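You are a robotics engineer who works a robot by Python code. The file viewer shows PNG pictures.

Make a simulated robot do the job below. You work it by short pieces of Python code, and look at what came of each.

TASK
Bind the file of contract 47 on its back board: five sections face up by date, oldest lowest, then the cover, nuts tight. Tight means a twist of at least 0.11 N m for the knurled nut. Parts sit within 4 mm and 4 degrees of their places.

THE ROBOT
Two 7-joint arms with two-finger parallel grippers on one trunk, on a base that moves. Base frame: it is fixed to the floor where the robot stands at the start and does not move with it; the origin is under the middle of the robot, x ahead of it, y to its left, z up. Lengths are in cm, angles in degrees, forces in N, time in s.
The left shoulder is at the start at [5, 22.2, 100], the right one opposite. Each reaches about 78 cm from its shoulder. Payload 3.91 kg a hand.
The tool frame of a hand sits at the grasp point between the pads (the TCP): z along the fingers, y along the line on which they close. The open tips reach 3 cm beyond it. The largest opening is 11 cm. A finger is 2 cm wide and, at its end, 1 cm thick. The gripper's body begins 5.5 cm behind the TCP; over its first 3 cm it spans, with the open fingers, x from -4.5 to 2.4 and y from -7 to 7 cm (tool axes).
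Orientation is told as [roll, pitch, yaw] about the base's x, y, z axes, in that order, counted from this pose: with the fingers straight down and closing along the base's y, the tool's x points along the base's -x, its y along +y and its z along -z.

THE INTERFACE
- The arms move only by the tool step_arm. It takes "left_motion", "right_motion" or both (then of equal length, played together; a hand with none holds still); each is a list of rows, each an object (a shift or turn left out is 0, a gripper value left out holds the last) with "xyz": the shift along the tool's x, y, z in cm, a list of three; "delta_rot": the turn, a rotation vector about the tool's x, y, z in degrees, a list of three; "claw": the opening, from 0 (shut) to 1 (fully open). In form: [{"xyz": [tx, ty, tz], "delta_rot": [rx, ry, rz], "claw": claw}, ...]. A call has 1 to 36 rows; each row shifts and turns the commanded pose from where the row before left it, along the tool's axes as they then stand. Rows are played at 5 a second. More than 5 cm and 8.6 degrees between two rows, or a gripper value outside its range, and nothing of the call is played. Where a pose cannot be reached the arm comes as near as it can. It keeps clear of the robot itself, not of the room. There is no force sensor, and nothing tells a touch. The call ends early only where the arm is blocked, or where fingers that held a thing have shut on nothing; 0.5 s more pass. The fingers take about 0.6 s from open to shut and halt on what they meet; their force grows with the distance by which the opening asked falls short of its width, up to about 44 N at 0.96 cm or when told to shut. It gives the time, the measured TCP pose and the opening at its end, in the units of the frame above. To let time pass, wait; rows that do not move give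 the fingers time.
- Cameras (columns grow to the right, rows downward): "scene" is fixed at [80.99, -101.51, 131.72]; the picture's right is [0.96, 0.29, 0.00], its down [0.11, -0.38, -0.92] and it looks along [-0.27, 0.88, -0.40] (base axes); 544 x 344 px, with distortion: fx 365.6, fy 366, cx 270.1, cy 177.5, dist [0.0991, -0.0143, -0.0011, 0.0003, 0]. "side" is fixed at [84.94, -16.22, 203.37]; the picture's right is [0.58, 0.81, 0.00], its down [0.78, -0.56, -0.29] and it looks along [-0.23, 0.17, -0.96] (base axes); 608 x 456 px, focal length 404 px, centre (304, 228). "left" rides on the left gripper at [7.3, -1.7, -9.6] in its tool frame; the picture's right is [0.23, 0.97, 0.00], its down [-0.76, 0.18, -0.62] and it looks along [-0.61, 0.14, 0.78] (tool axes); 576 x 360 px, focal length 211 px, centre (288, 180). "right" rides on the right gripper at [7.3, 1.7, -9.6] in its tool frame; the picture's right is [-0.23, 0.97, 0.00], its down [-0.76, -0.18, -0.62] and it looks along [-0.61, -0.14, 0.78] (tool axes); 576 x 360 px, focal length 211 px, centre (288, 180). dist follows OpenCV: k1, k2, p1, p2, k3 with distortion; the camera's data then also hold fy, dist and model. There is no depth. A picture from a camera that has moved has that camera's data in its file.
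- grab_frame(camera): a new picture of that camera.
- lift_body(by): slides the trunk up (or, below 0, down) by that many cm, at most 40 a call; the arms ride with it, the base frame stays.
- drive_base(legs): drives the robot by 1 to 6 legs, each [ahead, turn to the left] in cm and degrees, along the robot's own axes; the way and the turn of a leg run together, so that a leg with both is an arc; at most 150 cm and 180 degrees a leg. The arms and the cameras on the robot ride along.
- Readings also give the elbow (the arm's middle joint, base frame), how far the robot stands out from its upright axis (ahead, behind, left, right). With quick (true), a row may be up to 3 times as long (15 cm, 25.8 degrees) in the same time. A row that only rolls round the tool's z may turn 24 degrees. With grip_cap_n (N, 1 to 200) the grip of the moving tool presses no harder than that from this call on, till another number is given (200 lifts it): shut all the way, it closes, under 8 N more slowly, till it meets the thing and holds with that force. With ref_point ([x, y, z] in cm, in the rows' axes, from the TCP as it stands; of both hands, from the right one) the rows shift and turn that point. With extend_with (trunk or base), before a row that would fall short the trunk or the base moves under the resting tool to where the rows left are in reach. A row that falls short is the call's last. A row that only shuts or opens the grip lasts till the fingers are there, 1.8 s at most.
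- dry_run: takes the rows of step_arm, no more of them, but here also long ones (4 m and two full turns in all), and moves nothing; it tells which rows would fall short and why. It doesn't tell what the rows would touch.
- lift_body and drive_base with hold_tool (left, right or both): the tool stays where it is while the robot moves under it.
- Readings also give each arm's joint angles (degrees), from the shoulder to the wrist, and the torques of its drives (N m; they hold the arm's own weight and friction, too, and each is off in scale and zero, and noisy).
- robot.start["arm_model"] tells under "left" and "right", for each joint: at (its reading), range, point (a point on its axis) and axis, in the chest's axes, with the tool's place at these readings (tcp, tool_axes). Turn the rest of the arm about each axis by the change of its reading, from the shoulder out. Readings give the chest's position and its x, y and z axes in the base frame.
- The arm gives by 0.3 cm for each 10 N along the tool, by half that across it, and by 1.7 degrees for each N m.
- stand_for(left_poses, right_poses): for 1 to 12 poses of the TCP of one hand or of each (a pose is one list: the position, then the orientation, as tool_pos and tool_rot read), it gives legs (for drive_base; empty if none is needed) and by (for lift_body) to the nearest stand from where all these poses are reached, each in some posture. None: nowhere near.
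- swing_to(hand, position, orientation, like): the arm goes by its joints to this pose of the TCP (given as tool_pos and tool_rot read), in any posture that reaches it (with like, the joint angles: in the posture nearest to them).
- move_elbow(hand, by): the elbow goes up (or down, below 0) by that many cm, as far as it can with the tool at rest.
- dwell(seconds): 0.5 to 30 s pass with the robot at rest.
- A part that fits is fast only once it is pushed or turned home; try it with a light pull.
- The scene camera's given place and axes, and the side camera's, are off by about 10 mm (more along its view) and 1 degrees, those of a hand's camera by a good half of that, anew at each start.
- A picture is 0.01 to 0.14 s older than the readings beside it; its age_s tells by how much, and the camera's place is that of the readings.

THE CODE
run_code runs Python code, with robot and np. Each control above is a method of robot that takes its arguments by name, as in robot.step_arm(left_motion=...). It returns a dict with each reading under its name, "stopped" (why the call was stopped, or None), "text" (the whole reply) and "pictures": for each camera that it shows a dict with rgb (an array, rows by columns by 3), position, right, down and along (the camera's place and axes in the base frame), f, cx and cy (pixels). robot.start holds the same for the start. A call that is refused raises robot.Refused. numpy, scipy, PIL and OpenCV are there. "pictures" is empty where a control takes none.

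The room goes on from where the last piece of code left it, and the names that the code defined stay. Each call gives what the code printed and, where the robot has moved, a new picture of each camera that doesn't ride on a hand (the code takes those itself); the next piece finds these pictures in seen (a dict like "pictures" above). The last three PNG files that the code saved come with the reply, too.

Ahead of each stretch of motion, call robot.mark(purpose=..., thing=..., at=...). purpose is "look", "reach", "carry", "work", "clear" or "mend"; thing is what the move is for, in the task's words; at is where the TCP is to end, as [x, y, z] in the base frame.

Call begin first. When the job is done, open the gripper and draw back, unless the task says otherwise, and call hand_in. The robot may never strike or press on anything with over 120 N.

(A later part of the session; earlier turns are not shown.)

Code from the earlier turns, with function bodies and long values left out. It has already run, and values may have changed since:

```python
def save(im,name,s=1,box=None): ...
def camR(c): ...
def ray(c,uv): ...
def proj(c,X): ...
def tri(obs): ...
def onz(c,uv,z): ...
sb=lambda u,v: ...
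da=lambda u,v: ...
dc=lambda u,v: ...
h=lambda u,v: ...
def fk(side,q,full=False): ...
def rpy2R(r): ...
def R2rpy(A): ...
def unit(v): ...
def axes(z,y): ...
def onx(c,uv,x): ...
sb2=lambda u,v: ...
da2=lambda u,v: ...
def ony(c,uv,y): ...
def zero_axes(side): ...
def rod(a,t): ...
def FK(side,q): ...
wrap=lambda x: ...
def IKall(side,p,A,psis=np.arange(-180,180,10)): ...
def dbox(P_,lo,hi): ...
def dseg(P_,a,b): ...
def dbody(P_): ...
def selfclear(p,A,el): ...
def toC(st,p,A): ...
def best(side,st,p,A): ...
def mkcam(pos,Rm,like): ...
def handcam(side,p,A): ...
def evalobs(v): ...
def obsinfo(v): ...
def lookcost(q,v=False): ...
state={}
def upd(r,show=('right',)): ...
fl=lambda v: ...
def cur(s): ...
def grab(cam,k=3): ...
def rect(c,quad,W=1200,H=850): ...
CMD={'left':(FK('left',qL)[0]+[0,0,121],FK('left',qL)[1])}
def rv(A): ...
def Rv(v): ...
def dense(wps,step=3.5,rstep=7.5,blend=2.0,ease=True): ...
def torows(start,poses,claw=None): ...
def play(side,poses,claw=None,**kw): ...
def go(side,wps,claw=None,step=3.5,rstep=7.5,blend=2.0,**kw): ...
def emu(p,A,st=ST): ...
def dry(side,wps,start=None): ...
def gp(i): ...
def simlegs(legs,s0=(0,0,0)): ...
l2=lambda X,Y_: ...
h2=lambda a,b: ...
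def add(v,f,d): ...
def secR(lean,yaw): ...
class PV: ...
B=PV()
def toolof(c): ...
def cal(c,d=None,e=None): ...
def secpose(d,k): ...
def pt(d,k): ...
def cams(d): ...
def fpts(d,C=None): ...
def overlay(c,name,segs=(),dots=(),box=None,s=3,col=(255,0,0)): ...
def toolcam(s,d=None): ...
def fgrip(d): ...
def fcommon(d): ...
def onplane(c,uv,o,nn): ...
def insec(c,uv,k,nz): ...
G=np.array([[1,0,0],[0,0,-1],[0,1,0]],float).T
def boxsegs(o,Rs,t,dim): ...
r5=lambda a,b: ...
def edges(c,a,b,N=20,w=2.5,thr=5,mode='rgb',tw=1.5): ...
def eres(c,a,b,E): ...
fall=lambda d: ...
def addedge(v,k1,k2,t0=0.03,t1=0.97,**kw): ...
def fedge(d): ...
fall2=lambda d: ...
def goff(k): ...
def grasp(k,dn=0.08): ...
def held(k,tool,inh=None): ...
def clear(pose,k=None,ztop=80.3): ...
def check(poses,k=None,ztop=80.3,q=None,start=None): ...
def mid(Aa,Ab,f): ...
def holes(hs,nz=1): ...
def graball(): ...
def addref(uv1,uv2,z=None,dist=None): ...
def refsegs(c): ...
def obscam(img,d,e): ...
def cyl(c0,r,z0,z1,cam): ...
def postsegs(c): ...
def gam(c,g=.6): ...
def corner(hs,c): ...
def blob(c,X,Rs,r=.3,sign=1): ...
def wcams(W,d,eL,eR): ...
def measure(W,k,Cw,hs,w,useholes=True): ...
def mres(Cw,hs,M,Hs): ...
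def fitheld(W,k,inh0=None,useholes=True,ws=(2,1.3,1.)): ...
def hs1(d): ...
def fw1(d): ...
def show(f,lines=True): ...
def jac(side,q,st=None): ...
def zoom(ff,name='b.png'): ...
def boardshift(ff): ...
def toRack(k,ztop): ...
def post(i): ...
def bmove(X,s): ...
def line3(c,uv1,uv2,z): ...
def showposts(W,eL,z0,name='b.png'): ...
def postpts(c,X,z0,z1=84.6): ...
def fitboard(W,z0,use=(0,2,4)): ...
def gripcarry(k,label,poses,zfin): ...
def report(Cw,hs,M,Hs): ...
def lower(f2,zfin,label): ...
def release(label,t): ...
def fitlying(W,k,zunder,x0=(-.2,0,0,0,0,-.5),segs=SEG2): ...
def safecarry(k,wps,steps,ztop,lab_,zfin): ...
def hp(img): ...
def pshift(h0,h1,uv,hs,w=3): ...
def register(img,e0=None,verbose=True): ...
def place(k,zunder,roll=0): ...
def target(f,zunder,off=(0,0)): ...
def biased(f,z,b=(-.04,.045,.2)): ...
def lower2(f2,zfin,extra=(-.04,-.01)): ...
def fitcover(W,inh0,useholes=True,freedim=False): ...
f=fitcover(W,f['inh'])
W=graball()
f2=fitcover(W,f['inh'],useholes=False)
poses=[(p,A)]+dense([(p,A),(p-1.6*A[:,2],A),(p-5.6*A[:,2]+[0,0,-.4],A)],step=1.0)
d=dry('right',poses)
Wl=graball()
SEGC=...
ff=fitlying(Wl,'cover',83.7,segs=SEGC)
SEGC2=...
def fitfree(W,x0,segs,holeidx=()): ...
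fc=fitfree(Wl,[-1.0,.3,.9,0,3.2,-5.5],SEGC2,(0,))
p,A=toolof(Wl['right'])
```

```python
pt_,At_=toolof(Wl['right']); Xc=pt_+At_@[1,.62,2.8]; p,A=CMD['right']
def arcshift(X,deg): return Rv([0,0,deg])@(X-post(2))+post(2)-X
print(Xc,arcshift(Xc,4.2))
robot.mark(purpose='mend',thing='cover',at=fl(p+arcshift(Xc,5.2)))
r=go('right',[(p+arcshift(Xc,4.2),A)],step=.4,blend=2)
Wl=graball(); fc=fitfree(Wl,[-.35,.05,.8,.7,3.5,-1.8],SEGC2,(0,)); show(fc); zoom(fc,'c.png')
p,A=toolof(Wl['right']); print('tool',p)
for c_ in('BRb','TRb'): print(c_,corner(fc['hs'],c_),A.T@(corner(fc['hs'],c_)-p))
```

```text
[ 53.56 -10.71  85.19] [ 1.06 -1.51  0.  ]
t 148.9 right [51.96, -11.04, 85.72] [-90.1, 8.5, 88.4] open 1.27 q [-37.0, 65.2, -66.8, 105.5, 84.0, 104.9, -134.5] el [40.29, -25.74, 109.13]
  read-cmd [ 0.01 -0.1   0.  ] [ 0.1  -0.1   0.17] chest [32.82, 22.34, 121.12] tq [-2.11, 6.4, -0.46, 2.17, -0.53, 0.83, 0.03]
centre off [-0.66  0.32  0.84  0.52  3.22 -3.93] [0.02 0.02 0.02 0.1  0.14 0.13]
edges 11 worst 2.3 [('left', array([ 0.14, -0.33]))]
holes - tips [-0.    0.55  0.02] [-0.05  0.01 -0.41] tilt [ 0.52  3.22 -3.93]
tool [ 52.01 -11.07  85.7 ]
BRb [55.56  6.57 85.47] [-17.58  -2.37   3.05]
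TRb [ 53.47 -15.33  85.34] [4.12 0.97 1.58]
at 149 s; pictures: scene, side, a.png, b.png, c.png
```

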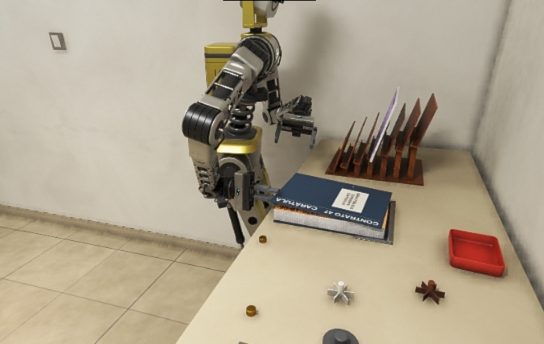

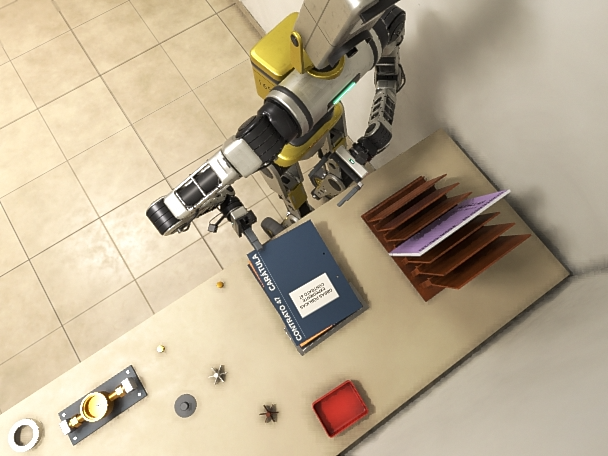

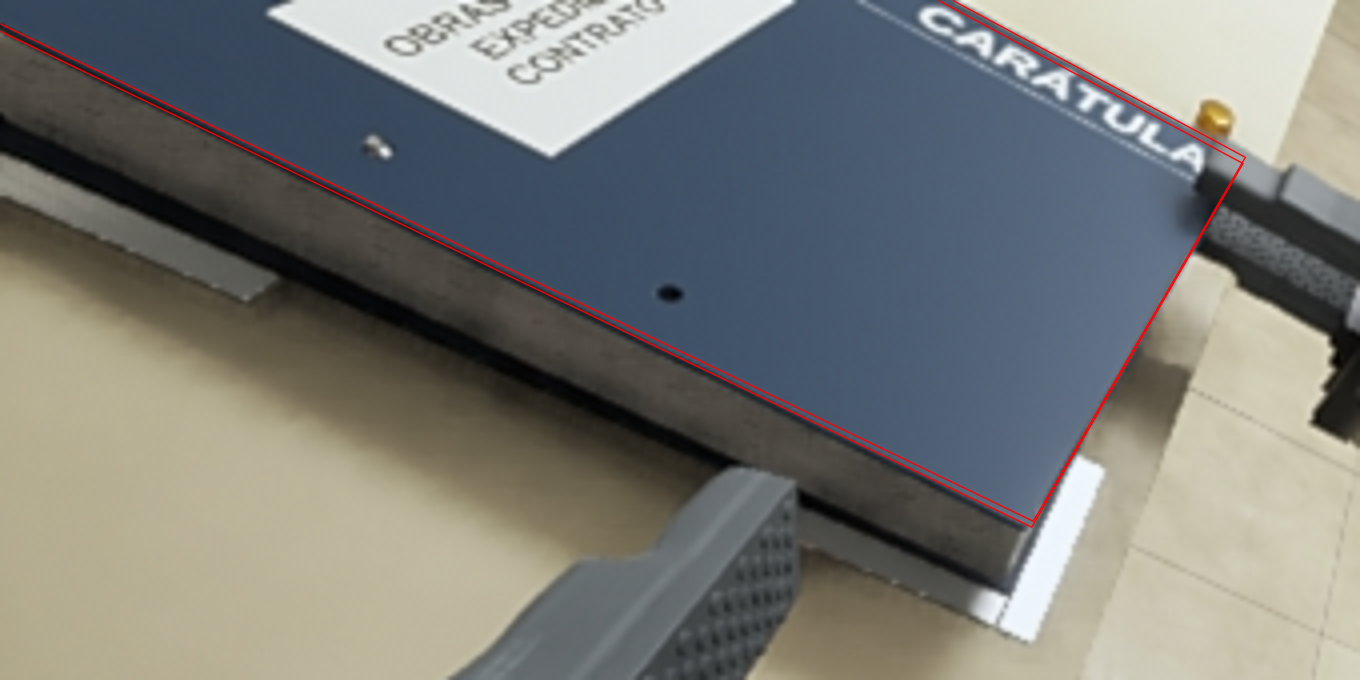

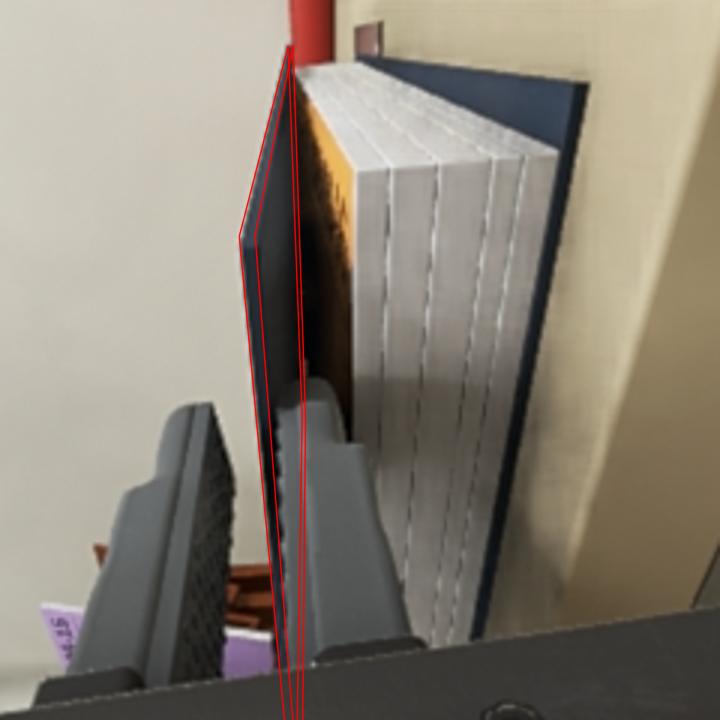

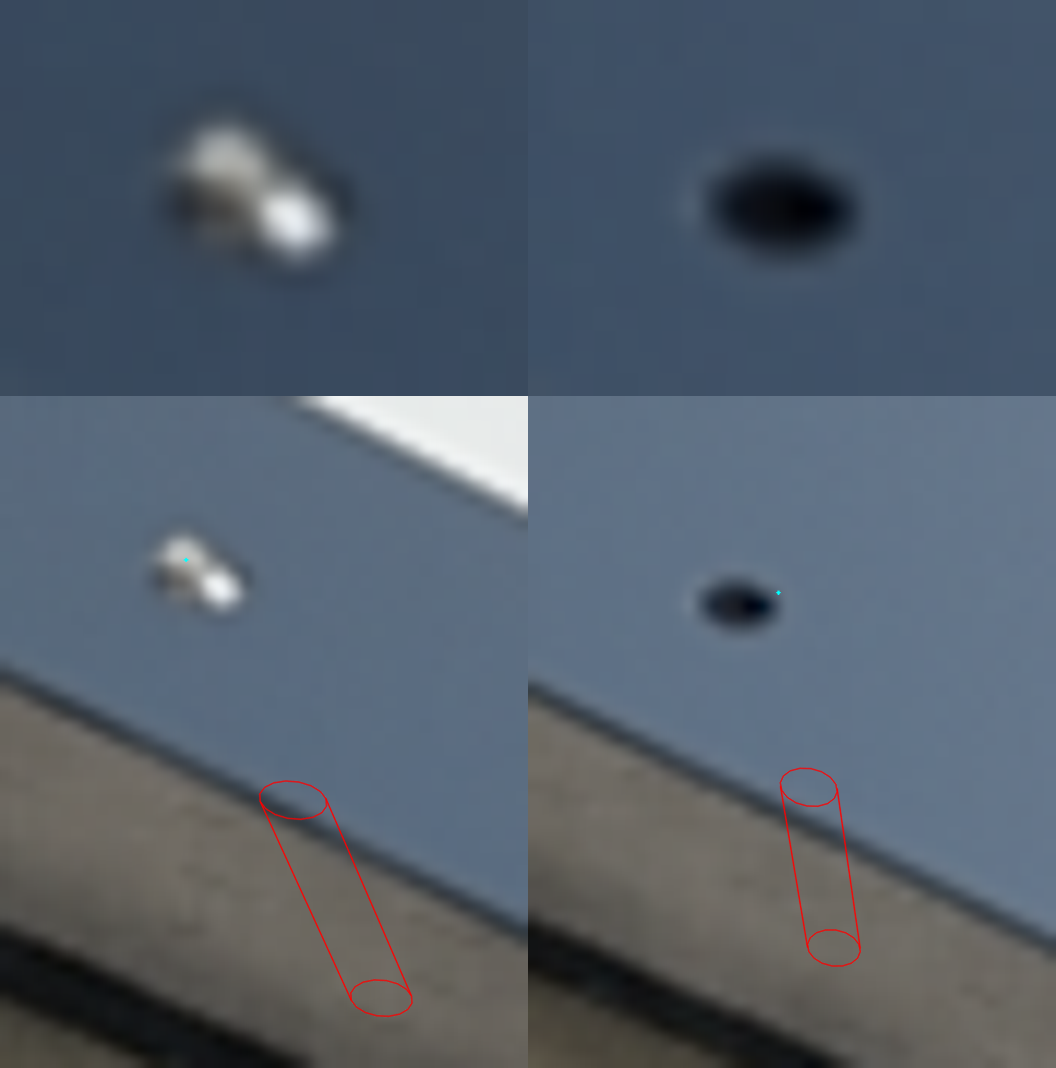

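```python
def coverpose(h2,yaw,pitch,roll=0):
    """cover pose with the underside of its far hole at h2"""
    R0_=held('cover',place('cover',83.7))[1]; Rs=Rv([0,0,yaw])@R0_; Rs=Rv(-pitch*Rs[:,0])@Rs; Rs=Rv(-roll*Rs[:,1])@Rs; dim=B.v['cdim']
    return h2-Rs@[-dim[0]/2+dim[2],4,-.125],Rs,.25,dim
hsA=coverpose(holes(fc['hs'],-1)[1]+[0,0,.06],-3.93,3.6,-.2); print([corner(hsA,c_) for c_ in('TRb','BLb','TLb')],holes(hsA,-1)[0]-post(1))
pt_,At_=toolof(Wl['right']); pc_,Ac_=CMD['right']; dP=np.array([-.03,-.12,0]); dR=Rv([.05,-.05,.15])
g=hsA[1].T@(pt_-hsA[0]); g[2]=0; g[1]=-15.35-1.75; print(g)
def toolfor(hs): return hs[0]+hs[1]@g-dP,dR.T@hs[1]@G
pa,Aa=toolfor(hsA); print(pa,pc_,rv(Aa@Ac_.T))
hsB=coverpose(post(2)+[0,0,-.35],0,3.6,0); pb,Ab=toolfor(hsB); print(pb)
robot.mark(purpose='mend',thing='cover',at=fl(pb))
poses=dense([CMD['right'],(pa+[0,0,.25],Aa)],step=.3,rstep=3.5,blend=1)+[(pa,Aa),(pa,Aa)]
r=play('right',poses,claw=[None]*(len(poses)-2)+[0,0])
Wl=graball(); fc=fitfree(Wl,fc['s']+[0,0,.1,0,.3,0],SEGC2,(0,)); show(fc); zoom(fc,'c.png')
```

```text
[array([ 53.48, -15.33,  85.57]), array([86.07,  3.67, 83.71]), array([ 83.98, -18.23,  83.64])] [-0.    0.55  0.13]
[  6.9 -17.1   0. ]
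[ 52.16 -10.97  85.81] [ 51.95 -10.94  85.72] [ 8.96  3.07 -4.1 ]
[ 53.24 -12.48  85.88]
t 150.2 right [52.06, -11.16, 85.83] [-86.5, 0.1, 84.6] open 0.24 q [-37.9, 65.9, -66.2, 109.6, 88.3, 104.3, -128.1] el [40.16, -25.97, 109.71]
  read-cmd [-0.1  -0.19  0.02] [-0.26 -0.12  0.2 ] chest [32.81, 22.34, 121.12] tq [-2.14, 5.36, -0.54, 2.77, -0.6, 0.92, 0.03]
centre off [-0.66  0.28  0.95  0.22  3.6  -4.09] [0.02 0.02 0.02 0.1  0.14 0.13]
edges 11 worst 2.4 [('left', array([ 0.08, -0.54]))]
holes - tips [0.02 0.52 0.11] [-0.04 -0.05 -0.38] tilt [ 0.22  3.6  -4.09]
at 150 s; pictures: scene, side, a.png, b.png, c.png
```

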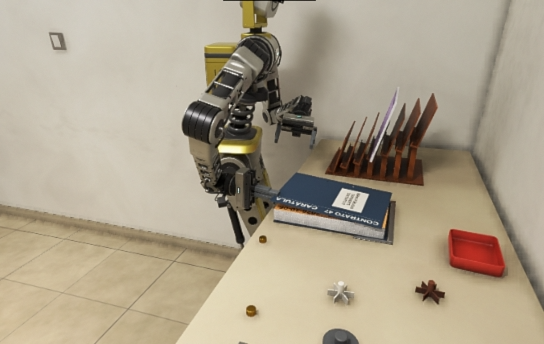

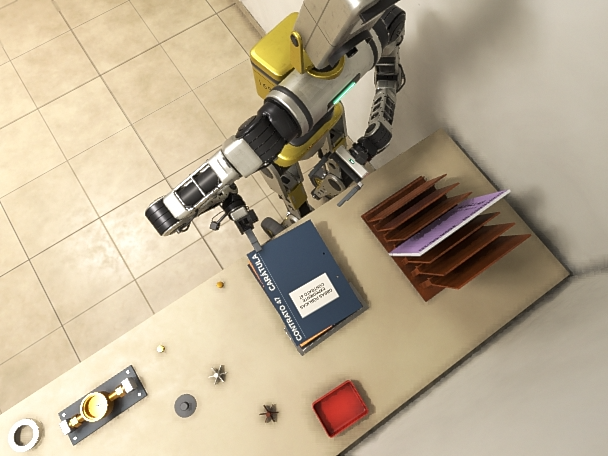

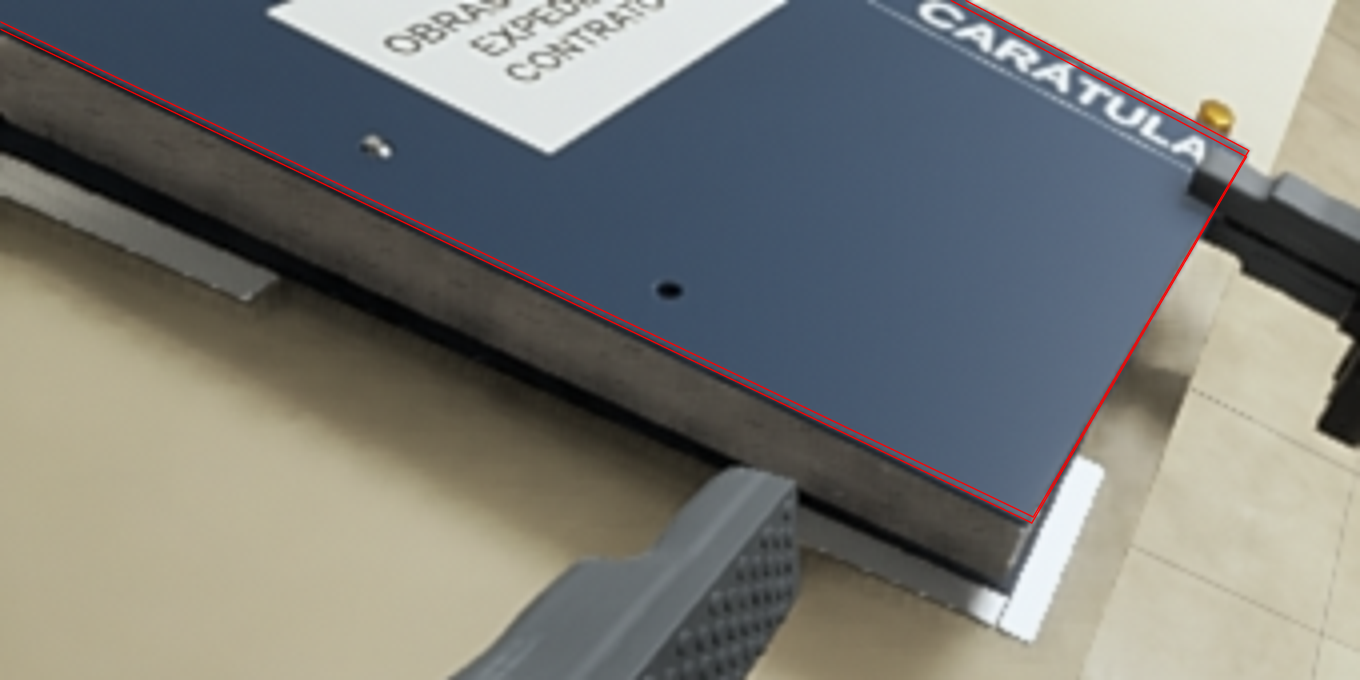

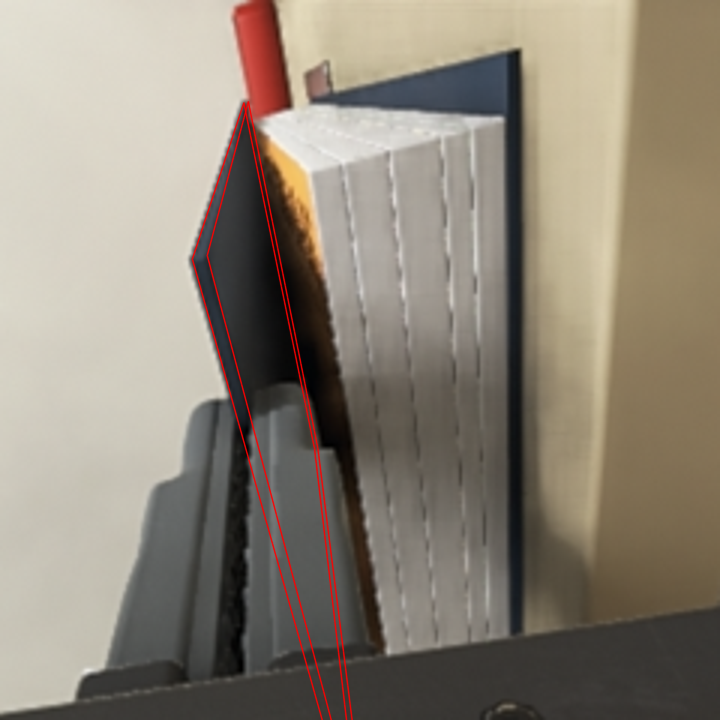

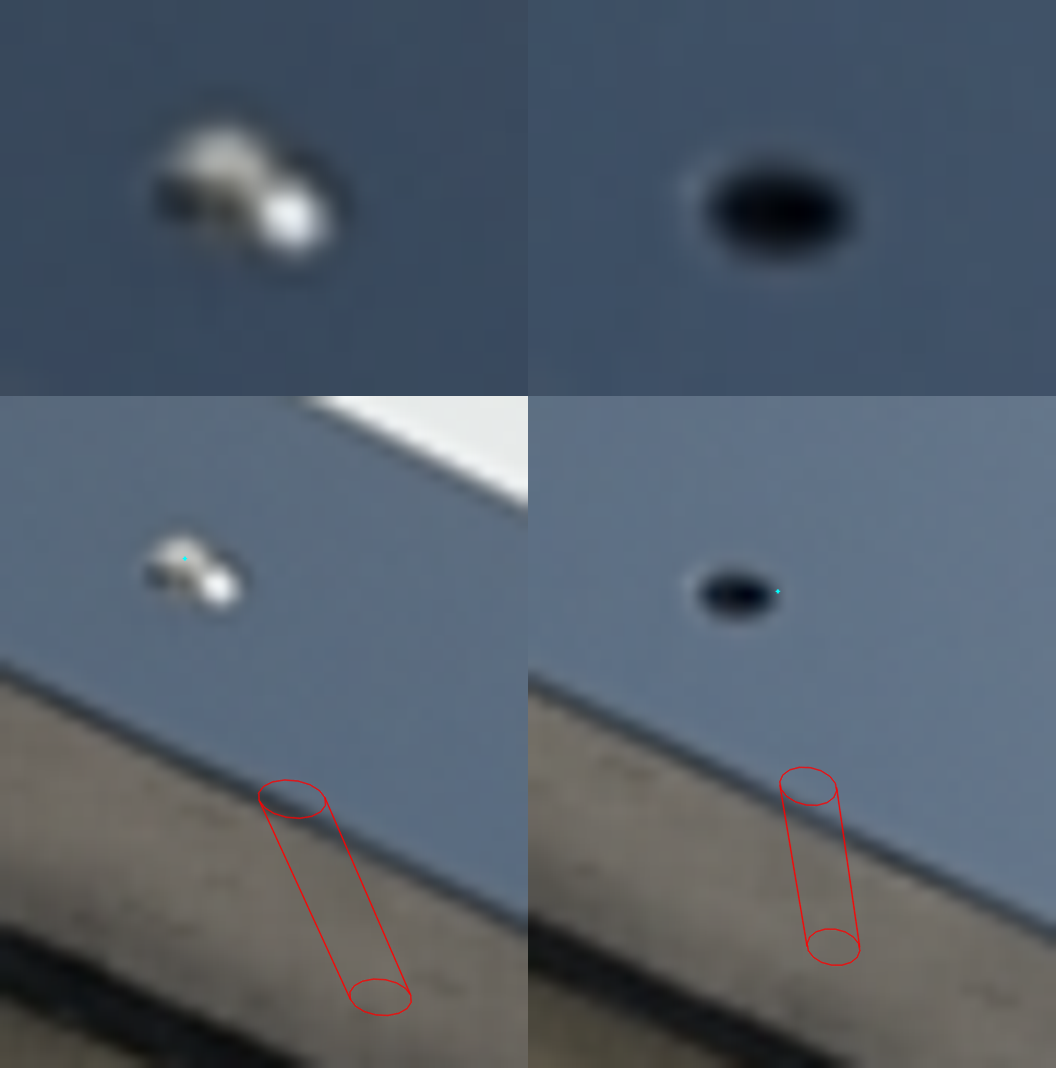

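```python
def moveto(hs_now,hs_new):
    dR=hs_new[1]@hs_now[1].T; p,A=CMD['right']; return hs_new[0]+dR@(p-hs_now[0]),dR@A
hsB=coverpose(post(2)+[-.02,-.02,-.36],0,3.55,-.1)
r=go('right',[moveto(fc['hs'],hsB)],step=.5,blend=1.5)
Wl=graball(); fc=fitfree(Wl,[0,0,.95,.2,3.55,0],SEGC2[:-1],(0,)); zoom(fc,'c.png')
```

```text
t 151.7 right [53.12, -12.55, 85.77] [-86.5, 0.0, 88.6] open 0.24 q [-37.6, 69.7, -66.1, 107.7, 88.0, 102.3, -123.5] el [41.51, -26.23, 111.04]
  read-cmd [-0.11 -0.05 -0.01] [-0.25 -0.08  0.12] chest [32.82, 22.34, 121.12] tq [-2.82, 6.29, -0.76, 2.53, -0.59, 1.01, 0.01]
centre off [-0.14 -0.05  0.97  0.25  3.64 -0.77] [0.02 0.02 0.02 0.1  0.14 0.14]
edges 10 worst 2.0 [('left', array([ 0.26, -0.23]))]
holes - tips [-0.01 -0.    0.16] [-0.04 -0.11 -0.34] tilt [ 0.25  3.64 -0.77]
at 152 s; pictures: scene, side, c.png
```

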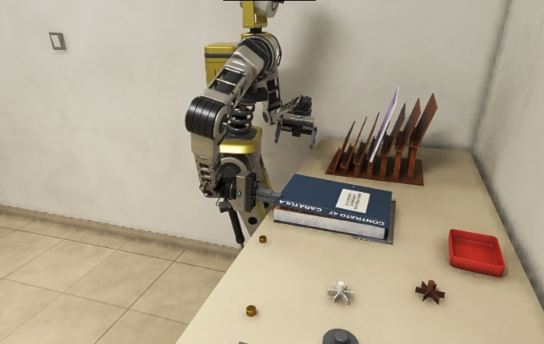

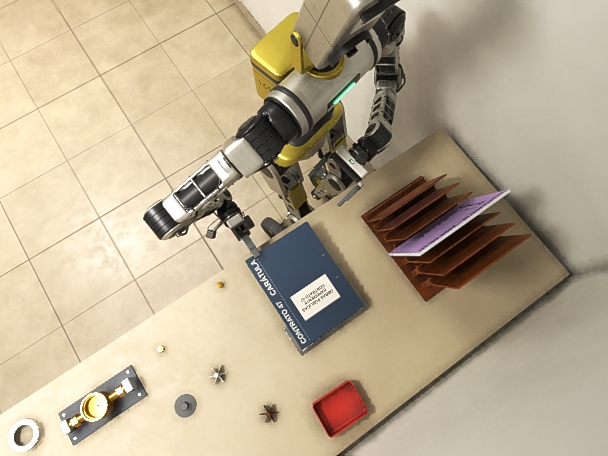

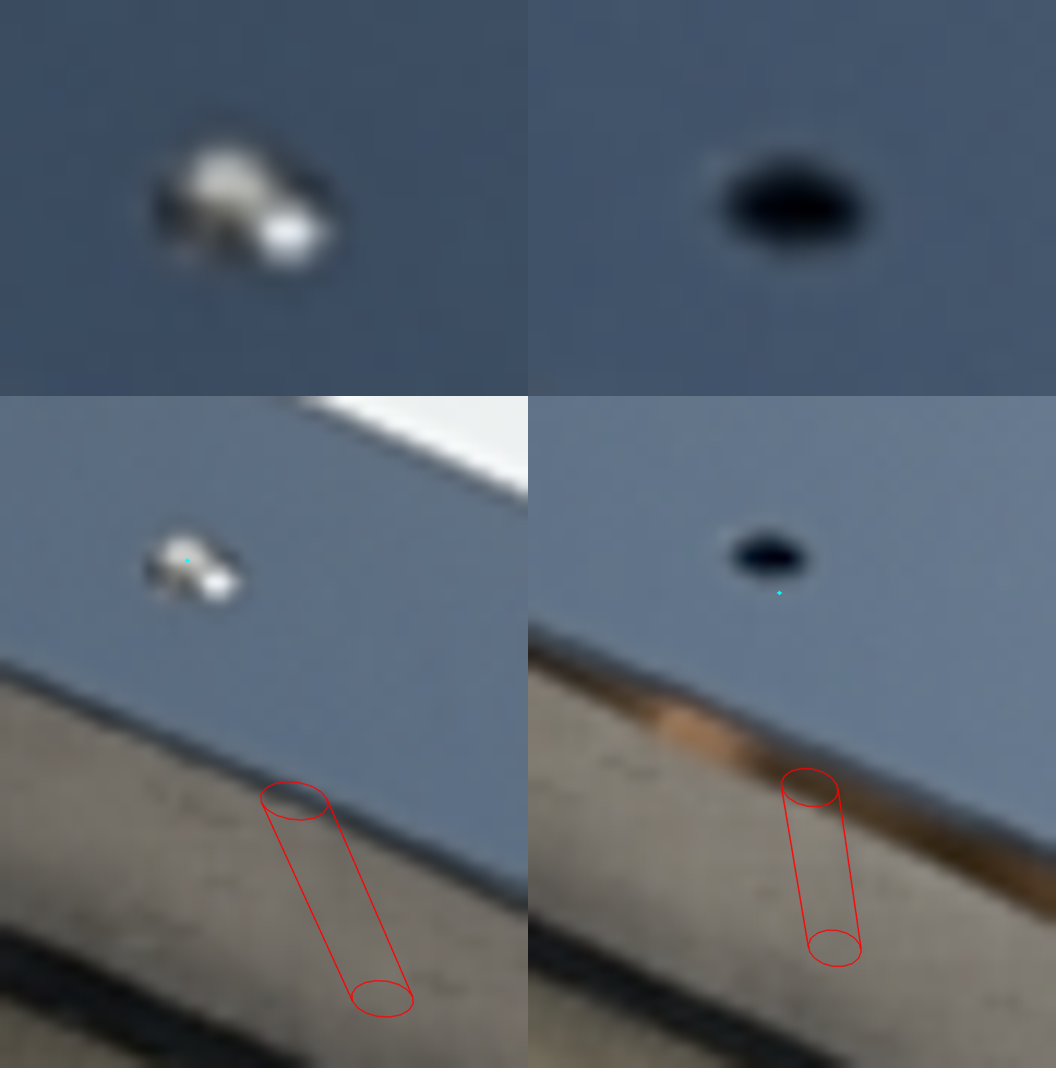

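```python
p,A=CMD['right']; ax=unit(fc['hs'][1][:,0]*[1,1,0]); piv=np.array([85.3,-6,83.72]); dR=Rv(1.2*ax)
dR=Rv(-.4*fc['hs'][1][:,1])@dR; p2=piv+Rv(1.2*ax)@(p-piv)+[-.03,.02,0]; print(p2-p)
r=go('right',[(p2,dR@A)],step=.25,blend=1)
Wl=graball(); fc=fitfree(Wl,[-.15,0,.62,-.1,2.4,-.7],SEGC2[:-1],()); show(fc,False); zoom(fc,'c.png')
```

```text
[-0.07  0.02 -0.67]
t 152.8 right [53.36, -12.69, 85.25] [-87.4, 0.1, 88.5] open 0.24 q [-37.0, 68.1, -65.8, 105.6, 87.4, 102.2, -123.2] el [41.06, -26.03, 110.45]
  read-cmd [ 0.2  -0.21  0.13] [ 0.07  0.21 -0.01] chest [32.82, 22.34, 121.12] tq [-2.05, 5.92, -0.15, 2.37, -0.51, 0.81, -0.17]
centre off [-0.11 -0.07  0.7   0.14  2.45 -0.6 ] [0.02 0.03 0.02 0.11 0.16 0.18]
edges 10 worst 2.2 []
holes - tips [-0.01 -0.03 -0.21] [-0.02 -0.11 -0.54] tilt [ 0.14  2.45 -0.6 ]
at 153 s; pictures: scene, side, a.png, b.png, c.png
```

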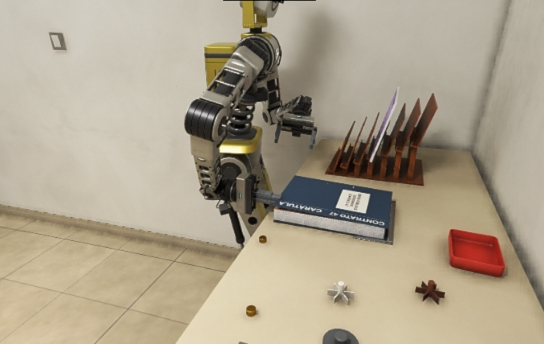

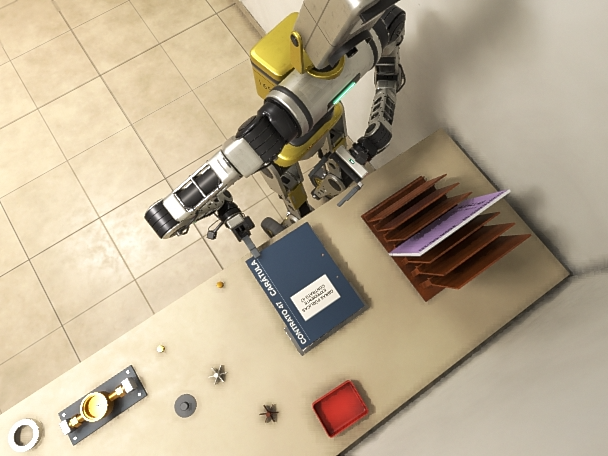

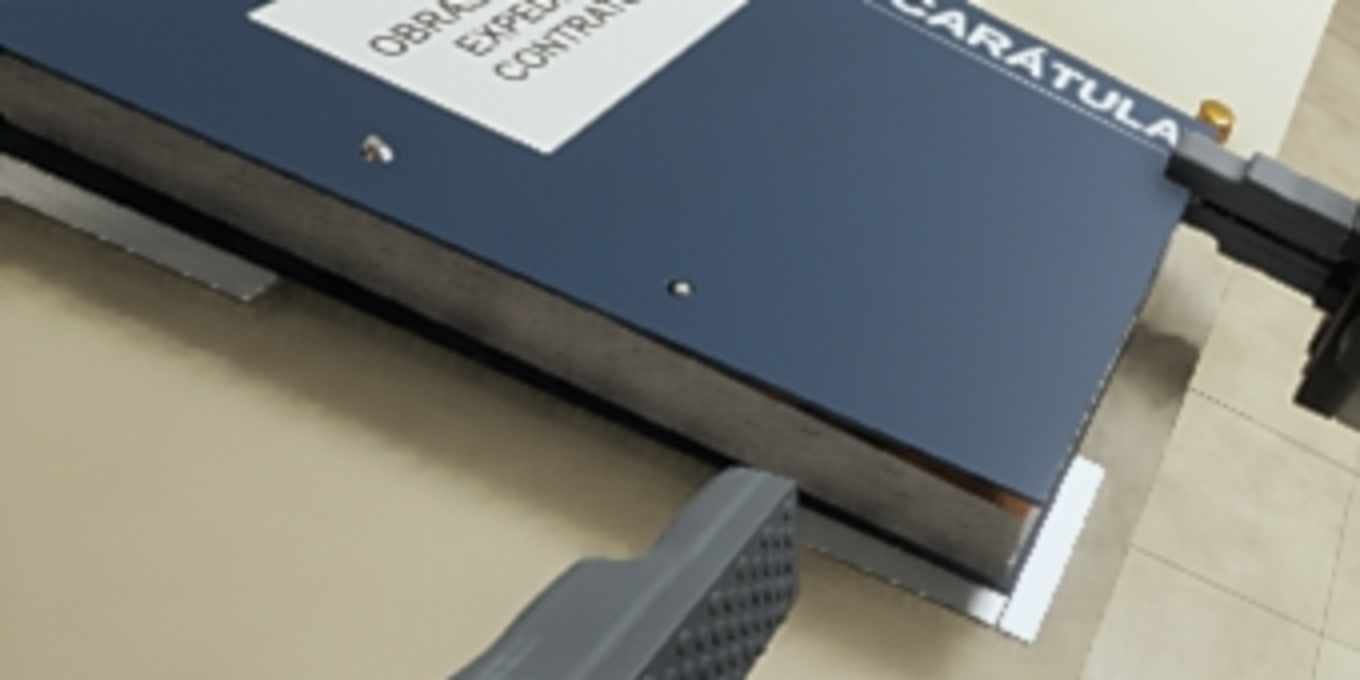

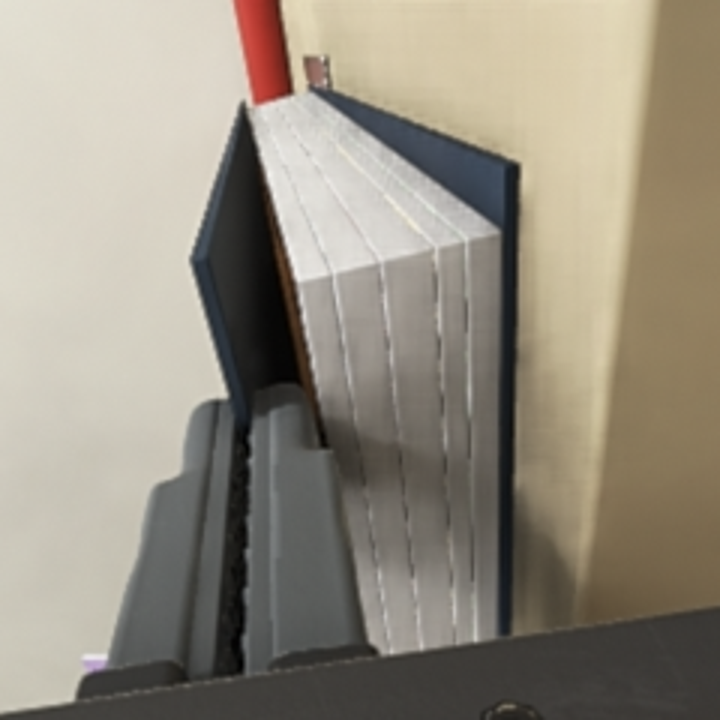

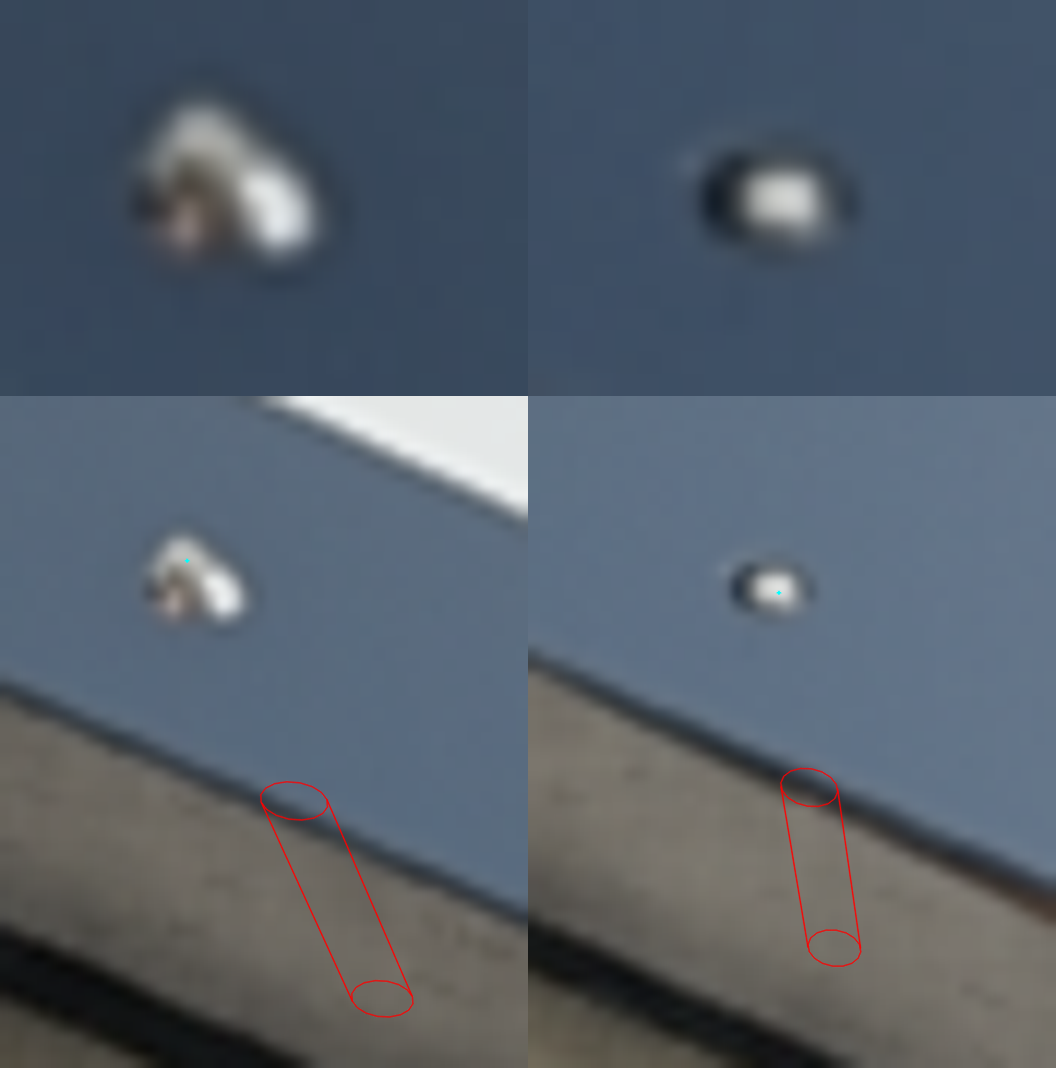

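```python
p,A=CMD['right']; robot.mark(purpose='clear',thing='cover',at=fl(p+[-2.3,-1.9,0]))
poses=[(p,A)]+dense([(p,A),(p+[-2.3,-1.9,-.05],A)],step=.6)
r=play('right',poses,claw=.75/11)
Wl=graball(); fc=fitfree(Wl,[-.1,-.05,0.05,0,0,-.3],SEGC2[:-1],()); show(fc,False); showposts(Wl,fc['eL'],83.95,'c.png')
```

```text
t 155.0 right [50.93, -14.45, 85.19] [-87.6, -0.1, 88.7] open 0.86 q [-39.7, 68.0, -66.8, 102.0, 86.4, 105.6, -119.4] el [40.67, -26.08, 110.83]
  read-cmd [ 0.07 -0.07  0.12] [0.26 0.   0.19] chest [32.82, 22.34, 121.12] tq [-3.19, 6.4, -1.11, 1.64, -0.42, 1.01, 0.06]
centre off [-0.1  -0.09  0.15  0.93  0.37 -0.18] [0.02 0.03 0.02 0.11 0.17 0.18]
edges 10 worst 2.0 []
holes - tips [-0.07 -0.08 -0.76] [-0.08 -0.1  -0.8 ] tilt [ 0.93  0.37 -0.18]
at 155 s; pictures: scene, side, a.png, b.png, c.png
```

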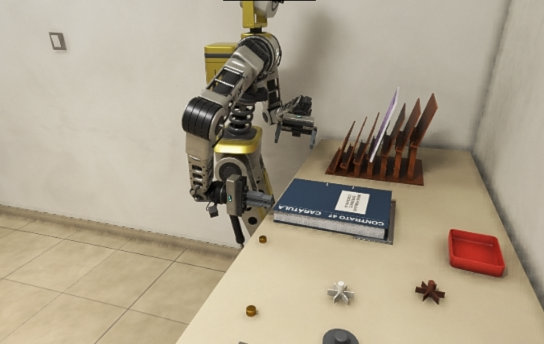

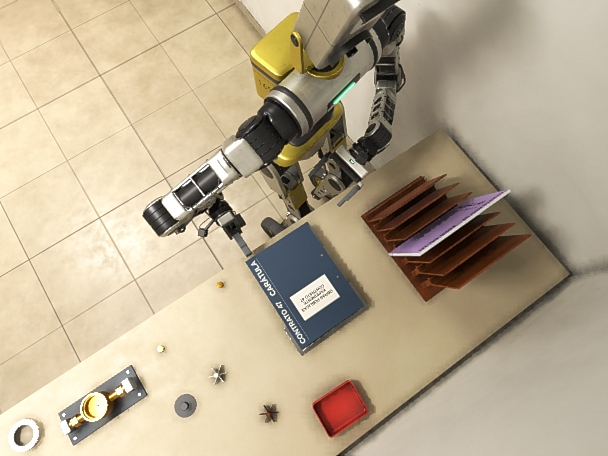

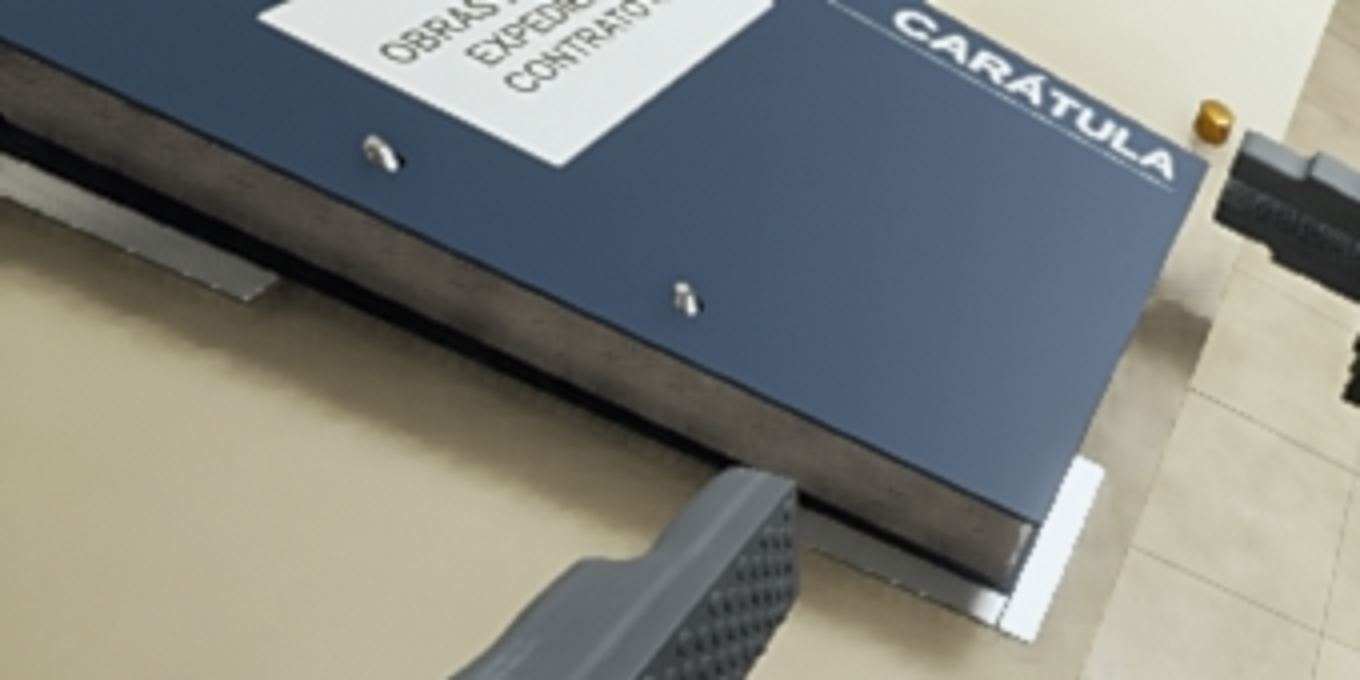

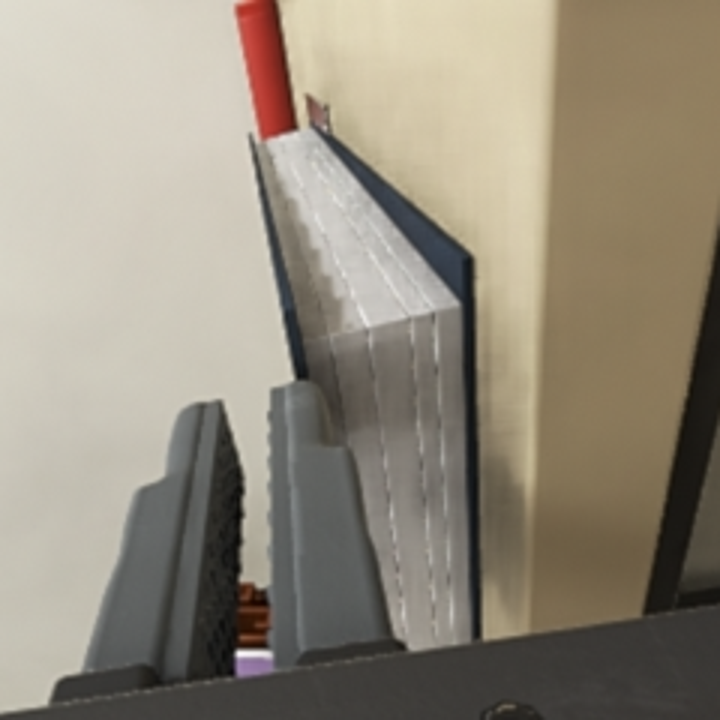

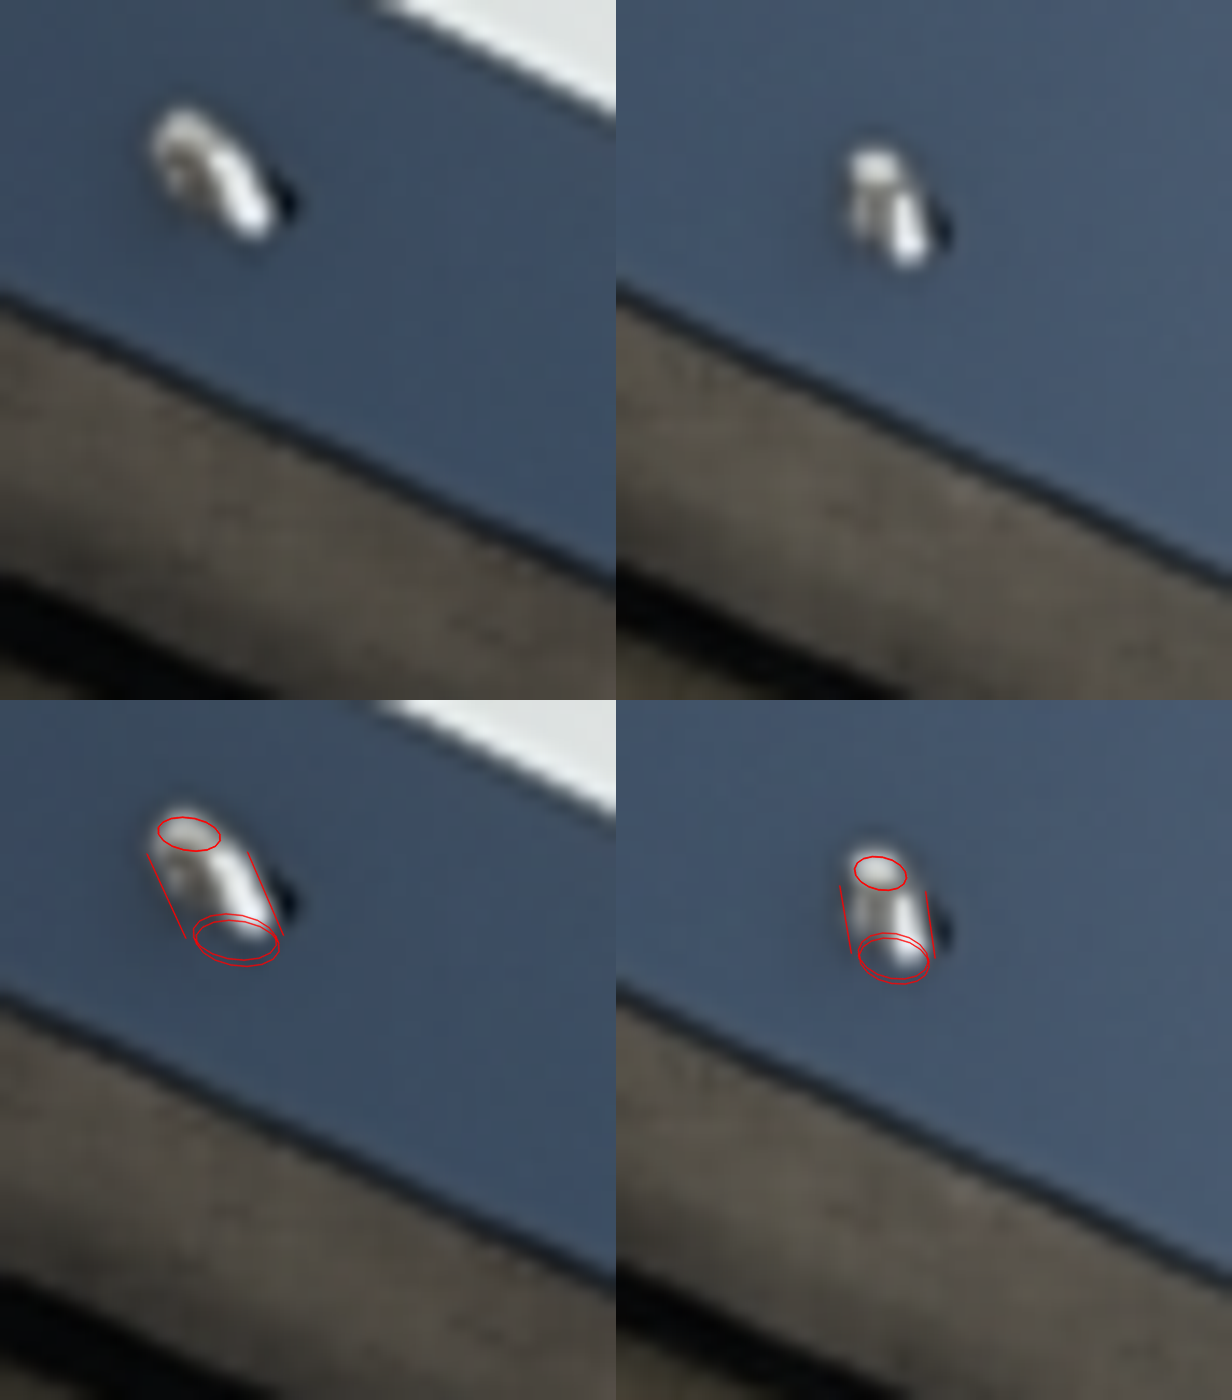

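```python
vv=Rv([0,0,-1.6])@np.array([1.,0,0]); a8=np.radians(8)
Aq=axes(vv*np.cos(a8)+[0,0,-np.sin(a8)],[0,0,-1]); q0_=np.array([51.2,-14.0,83.63]); q1_=np.array([52.68,-14.25,83.63])
poses=dense([CMD['right'],(q0_,Aq),(q0_+[.8,0,0],Aq),(q1_,Aq)],step=[.6,.4,.2],rstep=3,blend=1); print(dry('right',poses)['text'])
W0=Wl
robot.mark(purpose='work',thing='stack of sections: square it on the back board',at=fl(q1_))
r=play('right',poses,claw=3.6/11)
Wl=graball(); fc=fitfree(Wl,[.1,-.05,0.1,.5,0,.5],SEGC2[:-1],()); 
def stacksegs():
    s=[]
    for k,z in(('green',80.3),('orange',83.1)):
        hs=held(k,place(k,z)); s+=boxsegs(*hs)[4:] if k=='green' else boxsegs(*hs)[:4]
    return s+boxsegs(*held('cover',place('cover',80.05)))[4:]
def showstack(Ws,name):
    save(np.vstack([np.hstack([overlay(cal(W['scene']),None,stacksegs(),box=(268,200,308,230),s=14),overlay(cal(W['scene']),None,stacksegs(),box=(360,218,400,248),s=14)]) for W in Ws]),name)
showstack([W0,Wl],'a.png'); overlay(cal(Wl['right']),'b.png',stacksegs(),box=(200,0,440,240),s=4); showposts(Wl,fc['eL'],83.95,'c.png')
```

```text
every row is in reach
t 157.1 right [52.3, -14.38, 83.52] [-81.8, -0.2, 88.6] open 3.62 q [-38.4, 69.7, -66.1, 104.2, 90.6, 99.0, -119.3] el [41.39, -26.06, 110.89]
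  read-cmd [-0.38 -0.13 -0.11] [0.21 0.19 0.2 ] chest [32.68, 22.5, 121.15] tq [-0.08, 8.2, 1.46, 1.7, 0.01, 0.93, -0.01]
centre off [-0.04 -0.09  0.17  0.99  0.33  0.12] [0.02 0.03 0.02 0.11 0.17 0.18]
edges 10 worst 1.8 []
holes - tips [-0.05 -0.1  -0.74] [-0.06 -0.08 -0.77] tilt [0.99 0.33 0.12]
at 157 s; pictures: scene, side, a.png, b.png, c.png
```

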